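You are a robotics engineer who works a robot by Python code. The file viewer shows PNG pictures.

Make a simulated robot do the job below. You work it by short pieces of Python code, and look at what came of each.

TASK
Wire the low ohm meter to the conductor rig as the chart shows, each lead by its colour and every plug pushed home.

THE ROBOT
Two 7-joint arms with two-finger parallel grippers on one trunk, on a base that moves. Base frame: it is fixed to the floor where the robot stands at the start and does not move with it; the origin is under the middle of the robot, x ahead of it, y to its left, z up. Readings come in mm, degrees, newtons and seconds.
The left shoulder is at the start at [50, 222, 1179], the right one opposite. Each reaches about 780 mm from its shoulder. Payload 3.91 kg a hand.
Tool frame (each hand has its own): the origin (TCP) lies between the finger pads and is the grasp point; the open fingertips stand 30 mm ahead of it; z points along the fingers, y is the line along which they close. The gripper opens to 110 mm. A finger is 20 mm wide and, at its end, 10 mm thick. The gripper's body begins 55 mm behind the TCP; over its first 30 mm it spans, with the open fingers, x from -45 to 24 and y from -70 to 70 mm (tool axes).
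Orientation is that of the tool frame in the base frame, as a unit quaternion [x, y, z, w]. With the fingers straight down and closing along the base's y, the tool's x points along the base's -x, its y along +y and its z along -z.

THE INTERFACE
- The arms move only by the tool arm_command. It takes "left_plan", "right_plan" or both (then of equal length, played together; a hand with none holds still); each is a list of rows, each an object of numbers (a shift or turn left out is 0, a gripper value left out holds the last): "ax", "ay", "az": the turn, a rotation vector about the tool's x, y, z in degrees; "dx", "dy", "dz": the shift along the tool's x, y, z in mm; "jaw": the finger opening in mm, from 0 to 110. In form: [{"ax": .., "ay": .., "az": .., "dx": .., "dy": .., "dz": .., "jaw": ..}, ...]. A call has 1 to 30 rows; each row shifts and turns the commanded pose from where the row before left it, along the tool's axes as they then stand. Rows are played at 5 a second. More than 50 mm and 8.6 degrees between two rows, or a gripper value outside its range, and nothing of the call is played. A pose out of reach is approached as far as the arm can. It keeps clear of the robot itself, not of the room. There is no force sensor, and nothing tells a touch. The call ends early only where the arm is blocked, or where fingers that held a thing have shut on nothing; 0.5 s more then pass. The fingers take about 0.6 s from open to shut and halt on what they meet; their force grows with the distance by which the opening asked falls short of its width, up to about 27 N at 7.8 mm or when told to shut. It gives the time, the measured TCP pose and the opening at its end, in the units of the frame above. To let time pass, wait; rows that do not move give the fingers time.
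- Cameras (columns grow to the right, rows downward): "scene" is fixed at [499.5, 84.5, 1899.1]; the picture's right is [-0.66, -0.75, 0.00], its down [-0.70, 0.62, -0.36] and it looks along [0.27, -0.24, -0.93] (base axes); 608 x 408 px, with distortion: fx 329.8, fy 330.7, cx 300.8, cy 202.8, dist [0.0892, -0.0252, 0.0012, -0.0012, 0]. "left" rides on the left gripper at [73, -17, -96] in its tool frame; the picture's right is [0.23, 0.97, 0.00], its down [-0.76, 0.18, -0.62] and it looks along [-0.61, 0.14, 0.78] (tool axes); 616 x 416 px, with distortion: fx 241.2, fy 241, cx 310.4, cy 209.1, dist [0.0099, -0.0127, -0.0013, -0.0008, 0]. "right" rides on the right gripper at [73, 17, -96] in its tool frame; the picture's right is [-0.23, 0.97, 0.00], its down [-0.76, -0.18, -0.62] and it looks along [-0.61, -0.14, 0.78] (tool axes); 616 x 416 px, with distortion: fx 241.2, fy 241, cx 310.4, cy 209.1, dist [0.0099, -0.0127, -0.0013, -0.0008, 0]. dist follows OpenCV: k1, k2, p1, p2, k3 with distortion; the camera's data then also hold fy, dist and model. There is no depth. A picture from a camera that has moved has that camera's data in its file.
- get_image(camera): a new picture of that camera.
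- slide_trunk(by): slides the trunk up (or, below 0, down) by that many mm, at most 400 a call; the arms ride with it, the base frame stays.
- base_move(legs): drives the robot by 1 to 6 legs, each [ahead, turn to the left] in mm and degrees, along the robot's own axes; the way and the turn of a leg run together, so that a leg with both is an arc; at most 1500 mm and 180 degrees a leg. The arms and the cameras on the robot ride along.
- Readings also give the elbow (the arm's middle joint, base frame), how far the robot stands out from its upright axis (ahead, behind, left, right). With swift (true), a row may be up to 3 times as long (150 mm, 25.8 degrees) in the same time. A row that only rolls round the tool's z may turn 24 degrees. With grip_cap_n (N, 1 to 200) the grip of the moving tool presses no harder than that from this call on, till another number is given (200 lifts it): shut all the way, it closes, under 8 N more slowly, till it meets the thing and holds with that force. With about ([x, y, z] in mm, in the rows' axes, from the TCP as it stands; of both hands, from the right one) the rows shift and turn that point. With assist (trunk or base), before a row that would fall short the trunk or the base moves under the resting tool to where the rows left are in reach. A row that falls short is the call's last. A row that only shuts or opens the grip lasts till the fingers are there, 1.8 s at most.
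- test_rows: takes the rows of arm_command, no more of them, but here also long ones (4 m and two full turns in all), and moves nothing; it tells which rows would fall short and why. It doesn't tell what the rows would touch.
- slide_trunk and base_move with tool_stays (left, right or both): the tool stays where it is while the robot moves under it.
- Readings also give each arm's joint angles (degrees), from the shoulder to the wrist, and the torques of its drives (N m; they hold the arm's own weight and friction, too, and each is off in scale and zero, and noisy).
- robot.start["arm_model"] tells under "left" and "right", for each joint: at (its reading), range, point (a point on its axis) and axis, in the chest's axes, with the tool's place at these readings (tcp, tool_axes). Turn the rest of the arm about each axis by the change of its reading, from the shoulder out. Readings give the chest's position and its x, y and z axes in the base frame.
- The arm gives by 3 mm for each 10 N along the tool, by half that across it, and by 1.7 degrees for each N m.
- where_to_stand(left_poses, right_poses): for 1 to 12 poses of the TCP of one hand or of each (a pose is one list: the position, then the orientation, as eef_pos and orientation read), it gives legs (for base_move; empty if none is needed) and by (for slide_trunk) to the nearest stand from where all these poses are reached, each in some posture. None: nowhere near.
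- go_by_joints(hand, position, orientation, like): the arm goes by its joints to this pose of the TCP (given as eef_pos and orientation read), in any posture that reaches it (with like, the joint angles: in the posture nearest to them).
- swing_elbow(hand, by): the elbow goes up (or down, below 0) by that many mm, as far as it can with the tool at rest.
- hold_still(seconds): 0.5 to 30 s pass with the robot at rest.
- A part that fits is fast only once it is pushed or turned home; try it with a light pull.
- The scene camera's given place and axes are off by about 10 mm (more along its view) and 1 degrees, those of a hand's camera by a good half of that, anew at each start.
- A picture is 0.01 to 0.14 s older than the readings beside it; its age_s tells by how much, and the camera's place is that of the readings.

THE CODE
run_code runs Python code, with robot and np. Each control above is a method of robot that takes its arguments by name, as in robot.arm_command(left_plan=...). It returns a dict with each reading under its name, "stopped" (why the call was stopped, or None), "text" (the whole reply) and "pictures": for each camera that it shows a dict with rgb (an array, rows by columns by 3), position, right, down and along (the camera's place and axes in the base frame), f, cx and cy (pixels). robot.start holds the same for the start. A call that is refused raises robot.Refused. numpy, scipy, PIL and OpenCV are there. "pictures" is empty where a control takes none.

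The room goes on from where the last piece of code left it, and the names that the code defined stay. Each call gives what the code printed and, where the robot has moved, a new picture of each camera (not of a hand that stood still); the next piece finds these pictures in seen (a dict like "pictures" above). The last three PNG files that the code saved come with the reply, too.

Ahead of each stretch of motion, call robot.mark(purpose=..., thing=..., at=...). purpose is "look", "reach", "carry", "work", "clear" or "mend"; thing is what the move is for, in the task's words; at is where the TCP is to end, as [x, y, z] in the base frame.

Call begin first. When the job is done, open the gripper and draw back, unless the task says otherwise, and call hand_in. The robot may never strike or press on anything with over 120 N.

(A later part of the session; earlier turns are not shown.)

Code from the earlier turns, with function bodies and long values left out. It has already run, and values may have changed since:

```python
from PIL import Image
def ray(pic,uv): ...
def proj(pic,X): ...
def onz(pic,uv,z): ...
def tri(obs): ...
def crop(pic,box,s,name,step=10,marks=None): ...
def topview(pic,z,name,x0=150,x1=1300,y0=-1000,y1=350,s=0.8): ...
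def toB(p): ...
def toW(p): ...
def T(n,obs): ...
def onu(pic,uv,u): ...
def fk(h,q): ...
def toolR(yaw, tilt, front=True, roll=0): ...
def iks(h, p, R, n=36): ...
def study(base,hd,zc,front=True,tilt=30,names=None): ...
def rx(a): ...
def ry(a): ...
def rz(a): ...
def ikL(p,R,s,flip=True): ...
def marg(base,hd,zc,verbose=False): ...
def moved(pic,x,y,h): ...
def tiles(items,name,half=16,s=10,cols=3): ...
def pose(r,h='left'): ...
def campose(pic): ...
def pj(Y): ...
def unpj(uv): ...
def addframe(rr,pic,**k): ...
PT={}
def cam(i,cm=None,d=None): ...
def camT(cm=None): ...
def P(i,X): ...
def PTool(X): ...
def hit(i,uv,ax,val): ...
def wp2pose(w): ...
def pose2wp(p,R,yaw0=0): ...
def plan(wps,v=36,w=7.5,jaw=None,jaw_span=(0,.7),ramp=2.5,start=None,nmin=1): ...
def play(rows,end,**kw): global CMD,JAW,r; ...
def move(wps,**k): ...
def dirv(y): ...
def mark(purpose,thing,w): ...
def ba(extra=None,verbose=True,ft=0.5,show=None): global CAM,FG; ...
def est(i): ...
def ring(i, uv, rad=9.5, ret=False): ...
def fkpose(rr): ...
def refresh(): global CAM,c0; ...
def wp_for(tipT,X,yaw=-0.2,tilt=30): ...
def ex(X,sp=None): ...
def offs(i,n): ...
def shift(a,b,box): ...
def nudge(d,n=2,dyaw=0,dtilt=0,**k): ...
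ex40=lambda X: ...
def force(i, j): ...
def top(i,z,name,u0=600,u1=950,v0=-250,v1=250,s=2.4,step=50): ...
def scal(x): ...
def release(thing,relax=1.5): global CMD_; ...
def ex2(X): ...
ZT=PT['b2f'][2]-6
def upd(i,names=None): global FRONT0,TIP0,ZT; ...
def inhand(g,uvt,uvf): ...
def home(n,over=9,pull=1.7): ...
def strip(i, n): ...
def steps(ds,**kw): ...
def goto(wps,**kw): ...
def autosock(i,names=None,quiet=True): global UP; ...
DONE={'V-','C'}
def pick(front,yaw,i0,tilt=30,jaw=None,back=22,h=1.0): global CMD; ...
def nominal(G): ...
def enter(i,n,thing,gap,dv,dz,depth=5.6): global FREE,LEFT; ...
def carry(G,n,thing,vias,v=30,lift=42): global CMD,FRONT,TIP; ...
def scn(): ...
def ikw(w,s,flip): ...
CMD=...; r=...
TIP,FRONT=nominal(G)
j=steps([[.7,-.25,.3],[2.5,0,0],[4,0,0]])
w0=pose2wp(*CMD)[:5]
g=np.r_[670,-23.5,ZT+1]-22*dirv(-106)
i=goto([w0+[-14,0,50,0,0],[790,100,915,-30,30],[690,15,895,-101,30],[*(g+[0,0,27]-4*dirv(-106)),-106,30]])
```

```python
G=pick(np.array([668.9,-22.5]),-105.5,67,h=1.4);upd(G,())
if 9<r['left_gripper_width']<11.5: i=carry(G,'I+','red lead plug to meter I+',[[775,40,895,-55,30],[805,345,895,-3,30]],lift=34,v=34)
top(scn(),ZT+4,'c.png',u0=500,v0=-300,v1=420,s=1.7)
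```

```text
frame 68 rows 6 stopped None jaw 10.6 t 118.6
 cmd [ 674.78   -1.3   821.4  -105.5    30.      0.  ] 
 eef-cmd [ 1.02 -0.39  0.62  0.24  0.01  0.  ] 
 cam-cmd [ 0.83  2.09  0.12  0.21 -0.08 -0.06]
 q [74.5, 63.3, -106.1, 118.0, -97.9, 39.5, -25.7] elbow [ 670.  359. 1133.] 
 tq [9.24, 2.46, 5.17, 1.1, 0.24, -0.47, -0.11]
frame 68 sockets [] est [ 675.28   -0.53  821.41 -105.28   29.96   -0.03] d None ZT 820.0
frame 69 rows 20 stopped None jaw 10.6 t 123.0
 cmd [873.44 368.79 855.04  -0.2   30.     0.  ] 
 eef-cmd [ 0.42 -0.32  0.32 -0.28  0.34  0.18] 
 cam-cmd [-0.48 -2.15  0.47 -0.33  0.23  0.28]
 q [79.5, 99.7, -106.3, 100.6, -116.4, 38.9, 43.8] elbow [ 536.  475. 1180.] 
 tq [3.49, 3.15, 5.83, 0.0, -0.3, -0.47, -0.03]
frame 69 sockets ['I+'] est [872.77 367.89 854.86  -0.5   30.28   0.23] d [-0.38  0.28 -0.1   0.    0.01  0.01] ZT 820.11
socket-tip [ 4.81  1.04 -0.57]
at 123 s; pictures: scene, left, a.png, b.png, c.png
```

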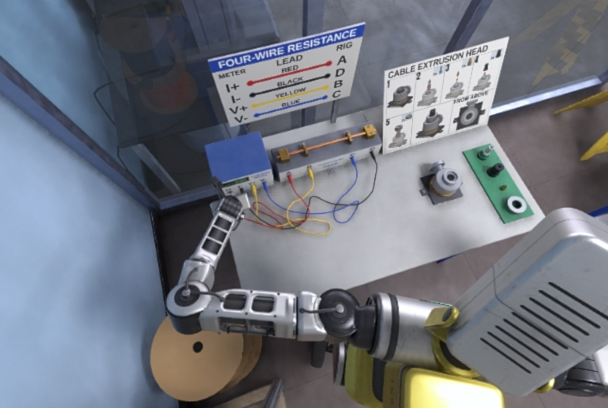

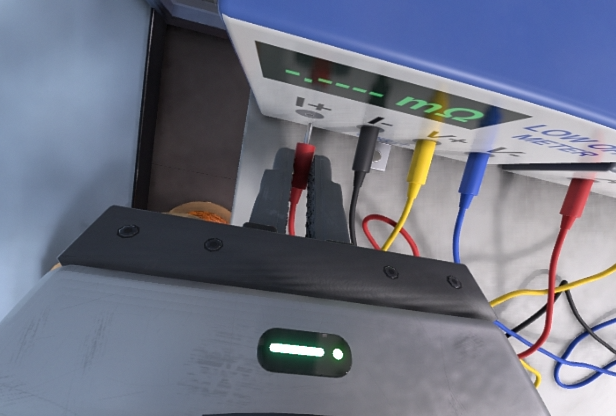

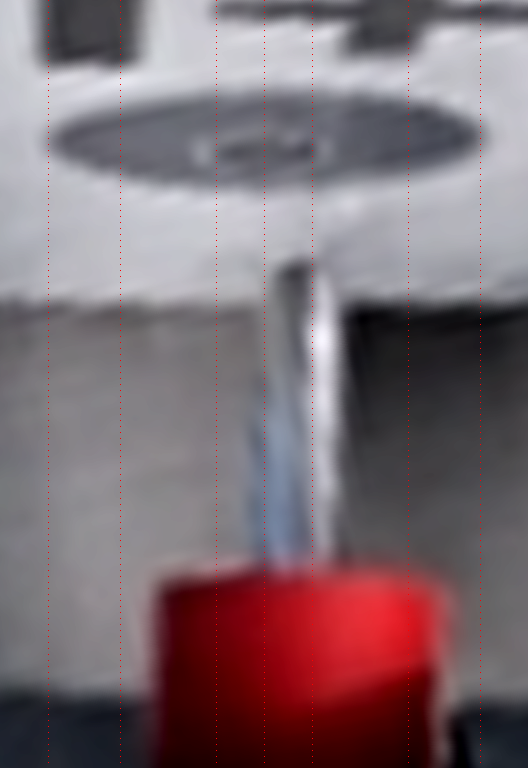

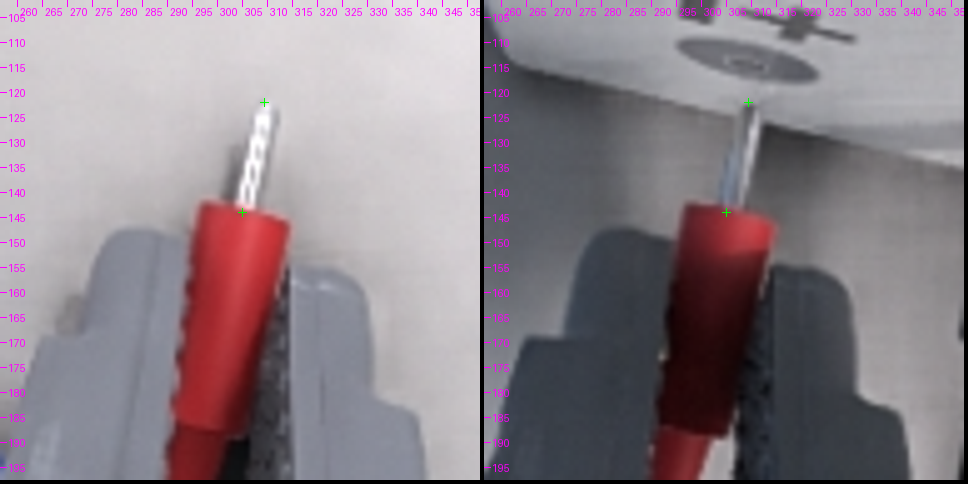

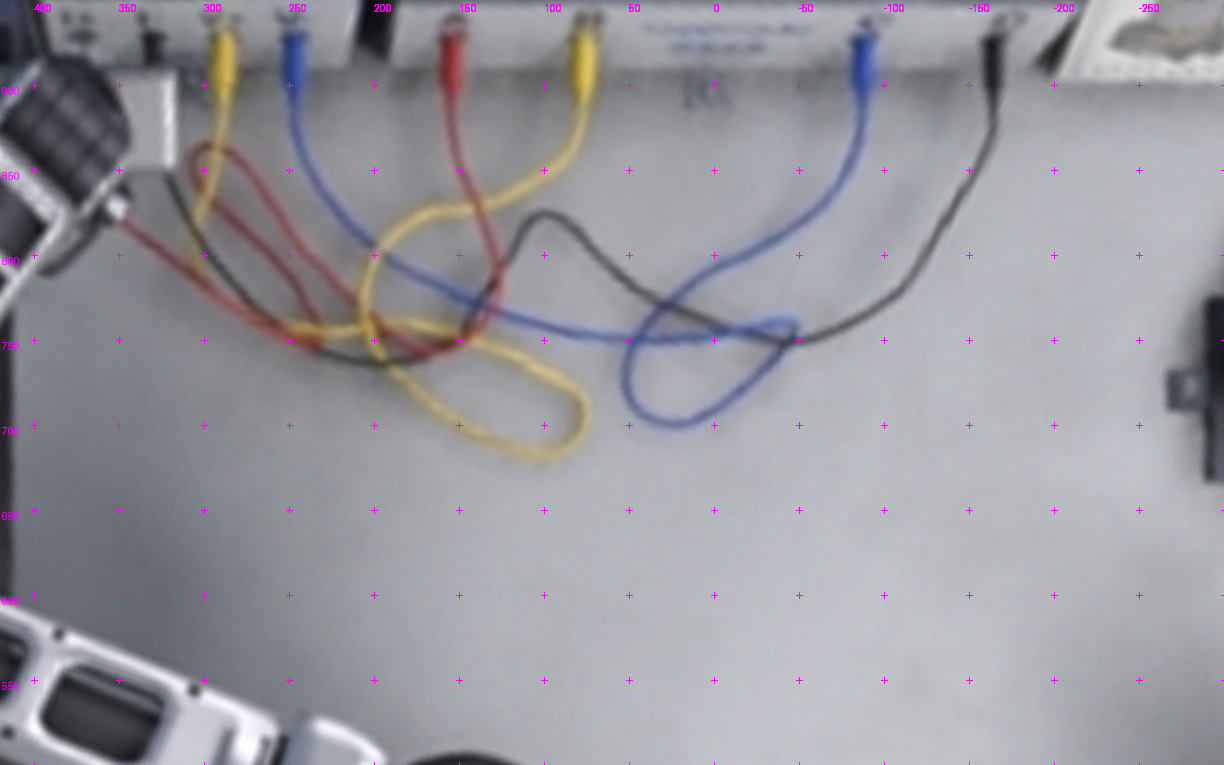

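```python
j=enter(69,'I+','push red plug into meter I+',4.9,1.15,0)
```

```text
frame 70 rows 4 stopped None jaw 10.6 t 124.0
 cmd [883.94 369.94 855.04  -0.2   30.     0.  ] 
 eef-cmd [-3.14 -1.76  0.48 -0.25 -0.04  0.21] 
 cam-cmd [-2.28 -0.57  1.11 -0.34 -0.02  0.33]
 q [79.5, 98.2, -105.9, 98.2, -114.5, 38.9, 42.1] elbow [ 540.  475. 1180.] 
 tq [4.7, 1.99, 7.13, -0.95, -0.38, -0.88, -0.12]
frame 70 sockets [] est [881.5  368.81 855.37  -0.49  29.97   0.27] d None ZT 820.11
socket-tip [-3.94  0.12 -0.89] F [2.83 0.11 0.63]
at 124 s; pictures: scene, left, a.png
```

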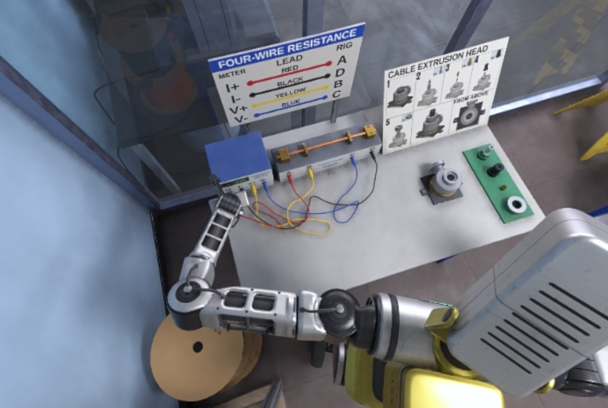

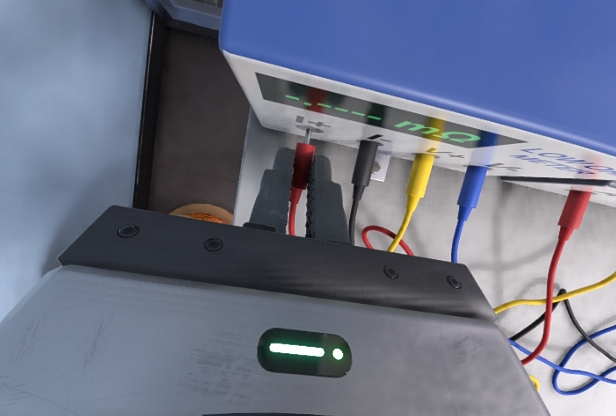

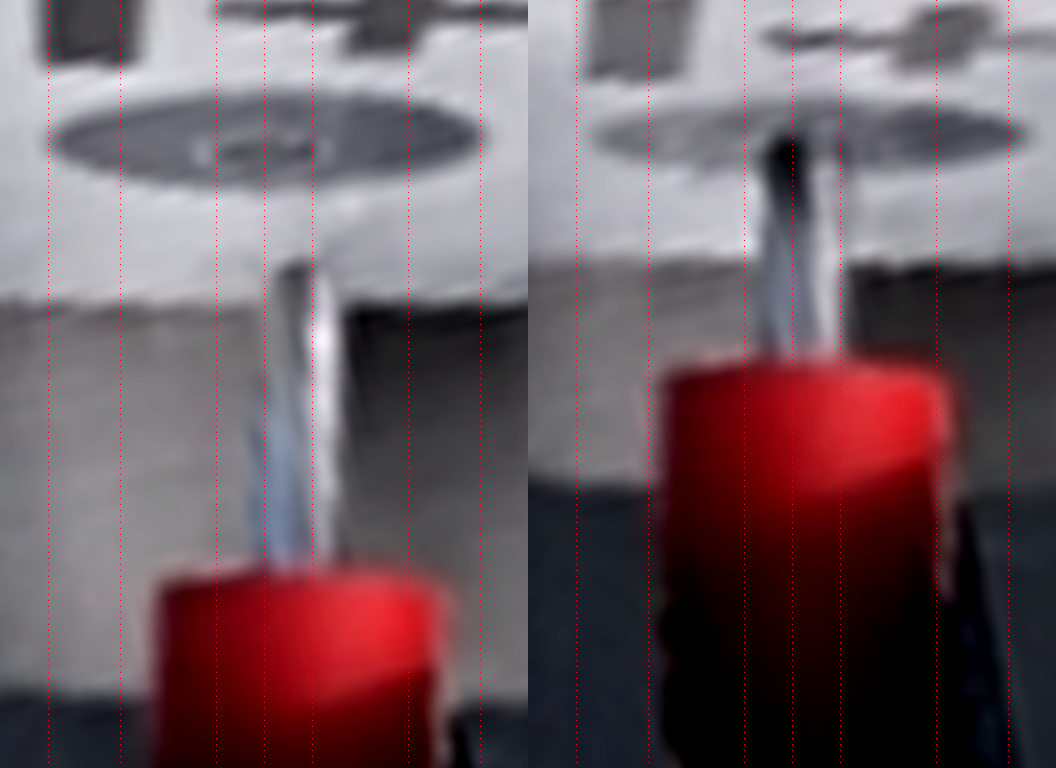

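```python
home('I+',over=10,pull=2.0)
```

```text
frame 71 rows 4 stopped None jaw 10.5 t 125.0
 cmd [901.84 369.94 855.44  -0.2   30.     0.  ] 
 eef-cmd [-10.08  -0.6   -0.24  -0.28  -1.15   0.34] 
 cam-cmd [-9.78 -0.29  0.01 -0.35 -1.3   0.26]
 q [79.5, 95.7, -105.2, 94.5, -110.7, 40.0, 38.8] elbow [ 556.  469. 1178.] 
 tq [9.85, 0.74, 11.25, -3.14, -1.79, -2.88, -0.11]
frame 71 sockets [] est [892.48 369.39 854.93  -0.52  28.78   0.3 ] d None ZT 820.11
socket-tip [-15.01  -0.45   0.3 ] F [15.95  1.26  2.65]
frame 72 rows 3 stopped None jaw 10.7 t 125.7
 cmd [889.84 369.94 855.04  -0.2   30.     0.  ] 
 eef-cmd [ 1.02 -0.71  0.1  -0.13  0.18  0.23] 
 cam-cmd [ 2.55 -1.06 -0.52 -0.38  0.2   0.16]
 q [79.0, 96.8, -105.3, 96.2, -113.6, 38.5, 41.4] elbow [ 549.  469. 1178.] 
 tq [3.41, 4.03, 5.24, 0.73, 0.16, -0.1, -0.03]
frame 72 sockets [] est [891.4  368.92 854.45  -0.45  30.19   0.19] d None ZT 820.11
socket-tip [-13.82  -0.02  -0.11] F [-4.9  -0.65  2.27]
at 126 s; pictures: scene, left, b.png
```

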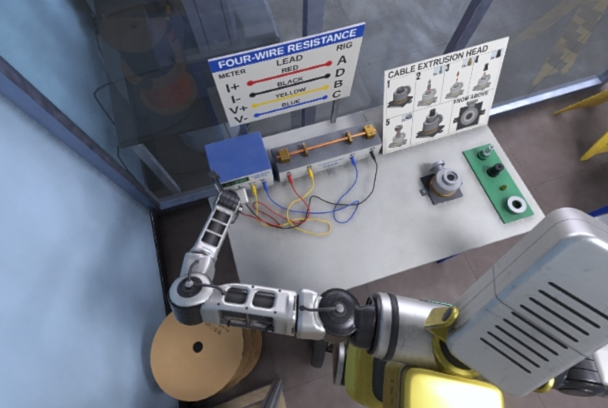

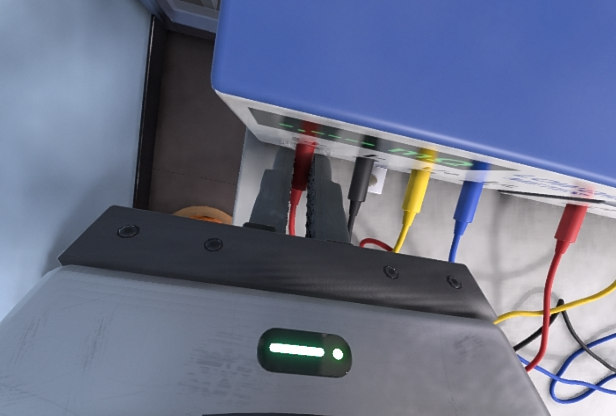

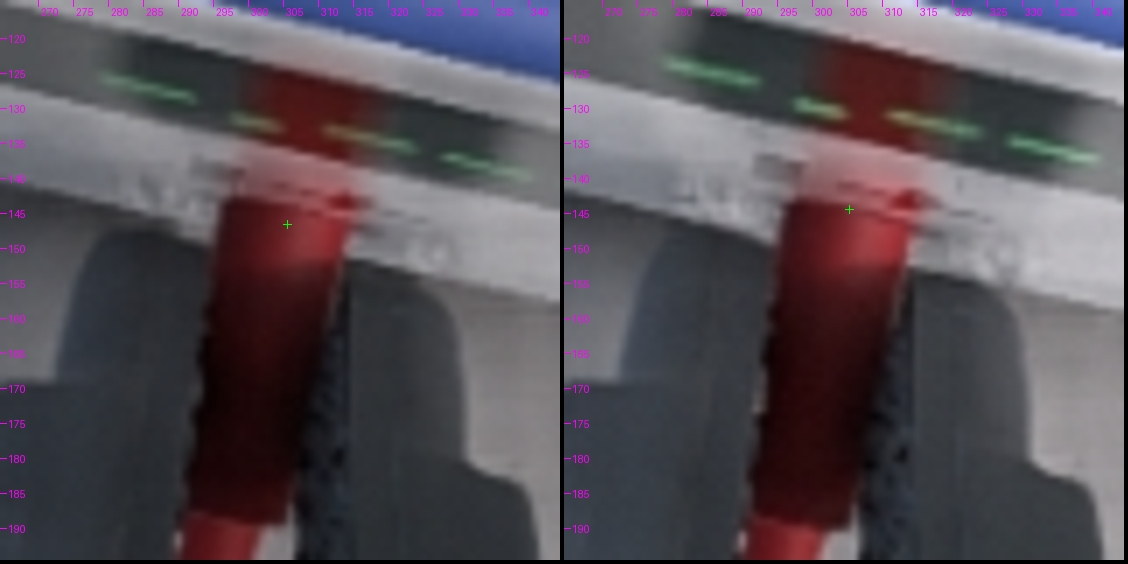

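```python
DONE.add('I+');k=release('red plug in meter I+',relax=2)
w0=pose2wp(*CMD)[:5];wf=[790,115,965,-13,30]
mark('clear','wired meter and rig',wf)
i=goto([w0+[-14,0,55,0,0],[820,300,955,-4,30],wf],jaw=110,jaw_span=(.45,.95))
if i:
    upd(i,());top(i,PT['A'][2],'b.png',u0=830,u1=950,v0=-190,v1=410,s=2.6,step=20)
    crop(scn(),(195,115,415,255),5,'a.png',step=20)
```

```text
frame 73 rows 2 stopped None jaw 23.8 t 126.7
 cmd [891.84 369.94 855.04  -0.2   30.     0.  ] 
 eef-cmd [-1.4  -0.45  0.63 -0.17  0.45  0.17] 
 cam-cmd [-0.6  -0.99 -0.35 -0.16  0.26  0.24]
 q [78.9, 96.8, -105.3, 96.2, -113.7, 38.4, 41.5] elbow [ 550.  473. 1176.] 
 tq [4.56, 3.23, 5.86, -0.64, -0.23, -0.47, -0.08]
frame 74 rows 11 stopped None jaw 109.6 t 129.4
 cmd [790. 115. 965. -13.  30.   0.] 
 eef-cmd [ 0.35 -0.52 -0.04 -0.05  0.39  0.16] 
 cam-cmd [ 0.02 -1.25  0.3  -0.22  0.17  0.24]
 q [85.3, 78.9, -89.8, 132.5, -122.4, 77.2, 72.4] elbow [ 630.  417. 1177.] 
 tq [7.66, 1.87, 5.94, 0.07, -0.45, -0.33, -0.09]
frame 74 sockets [] est [790.03 114.11 964.41 -13.13  30.28   0.2 ] d None ZT 820.11
at 129 s; pictures: scene, left, b.png, a.png
```

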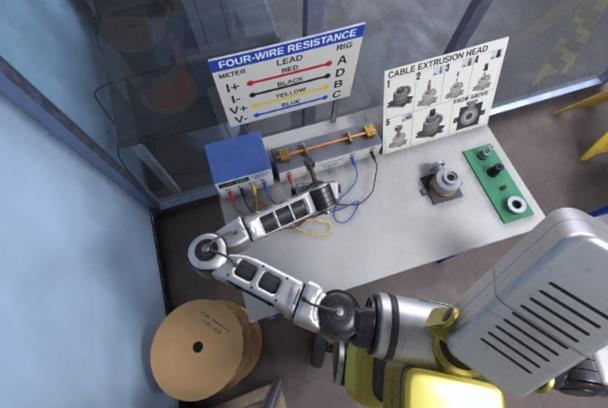

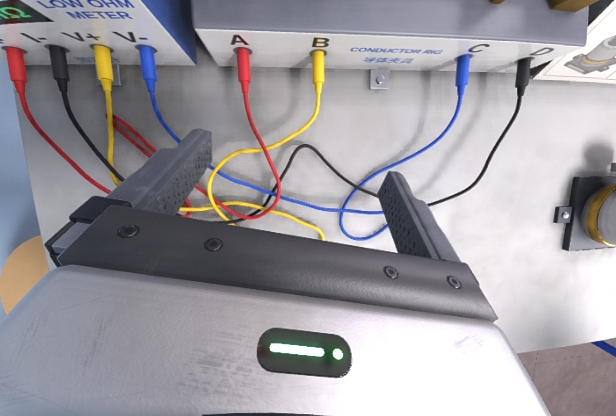

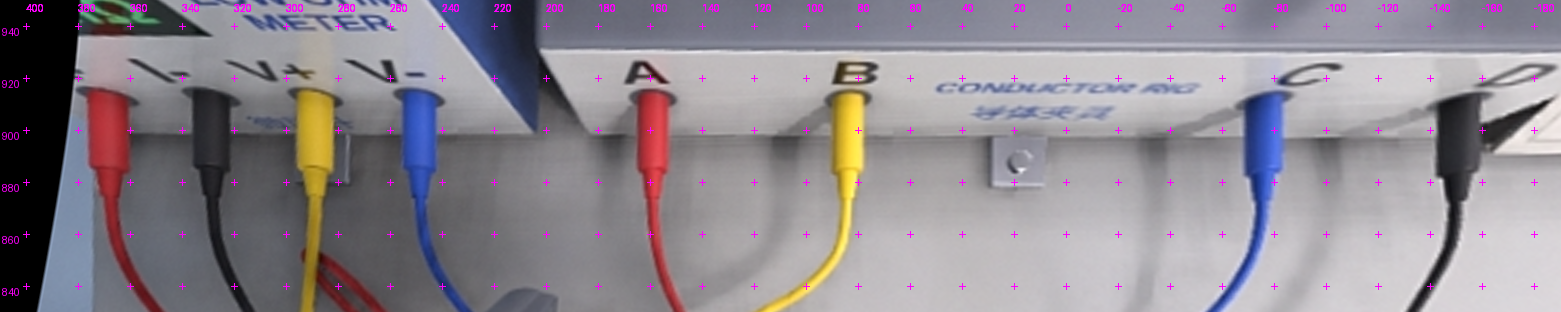

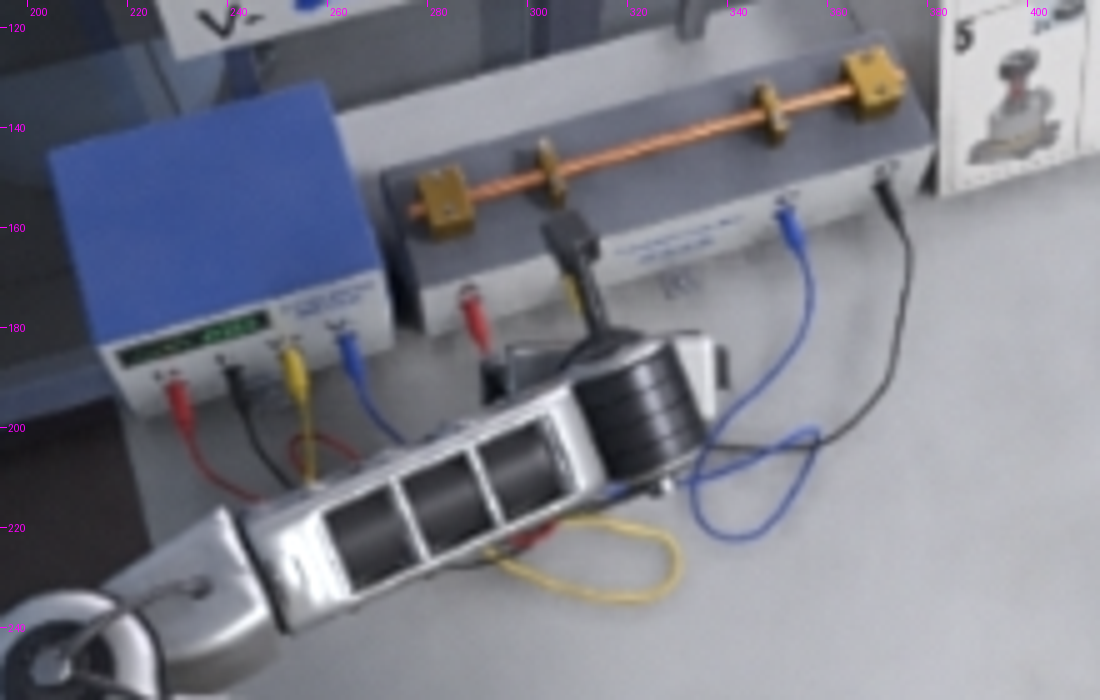

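Request:
hand_in()

```text
Handed in.
```

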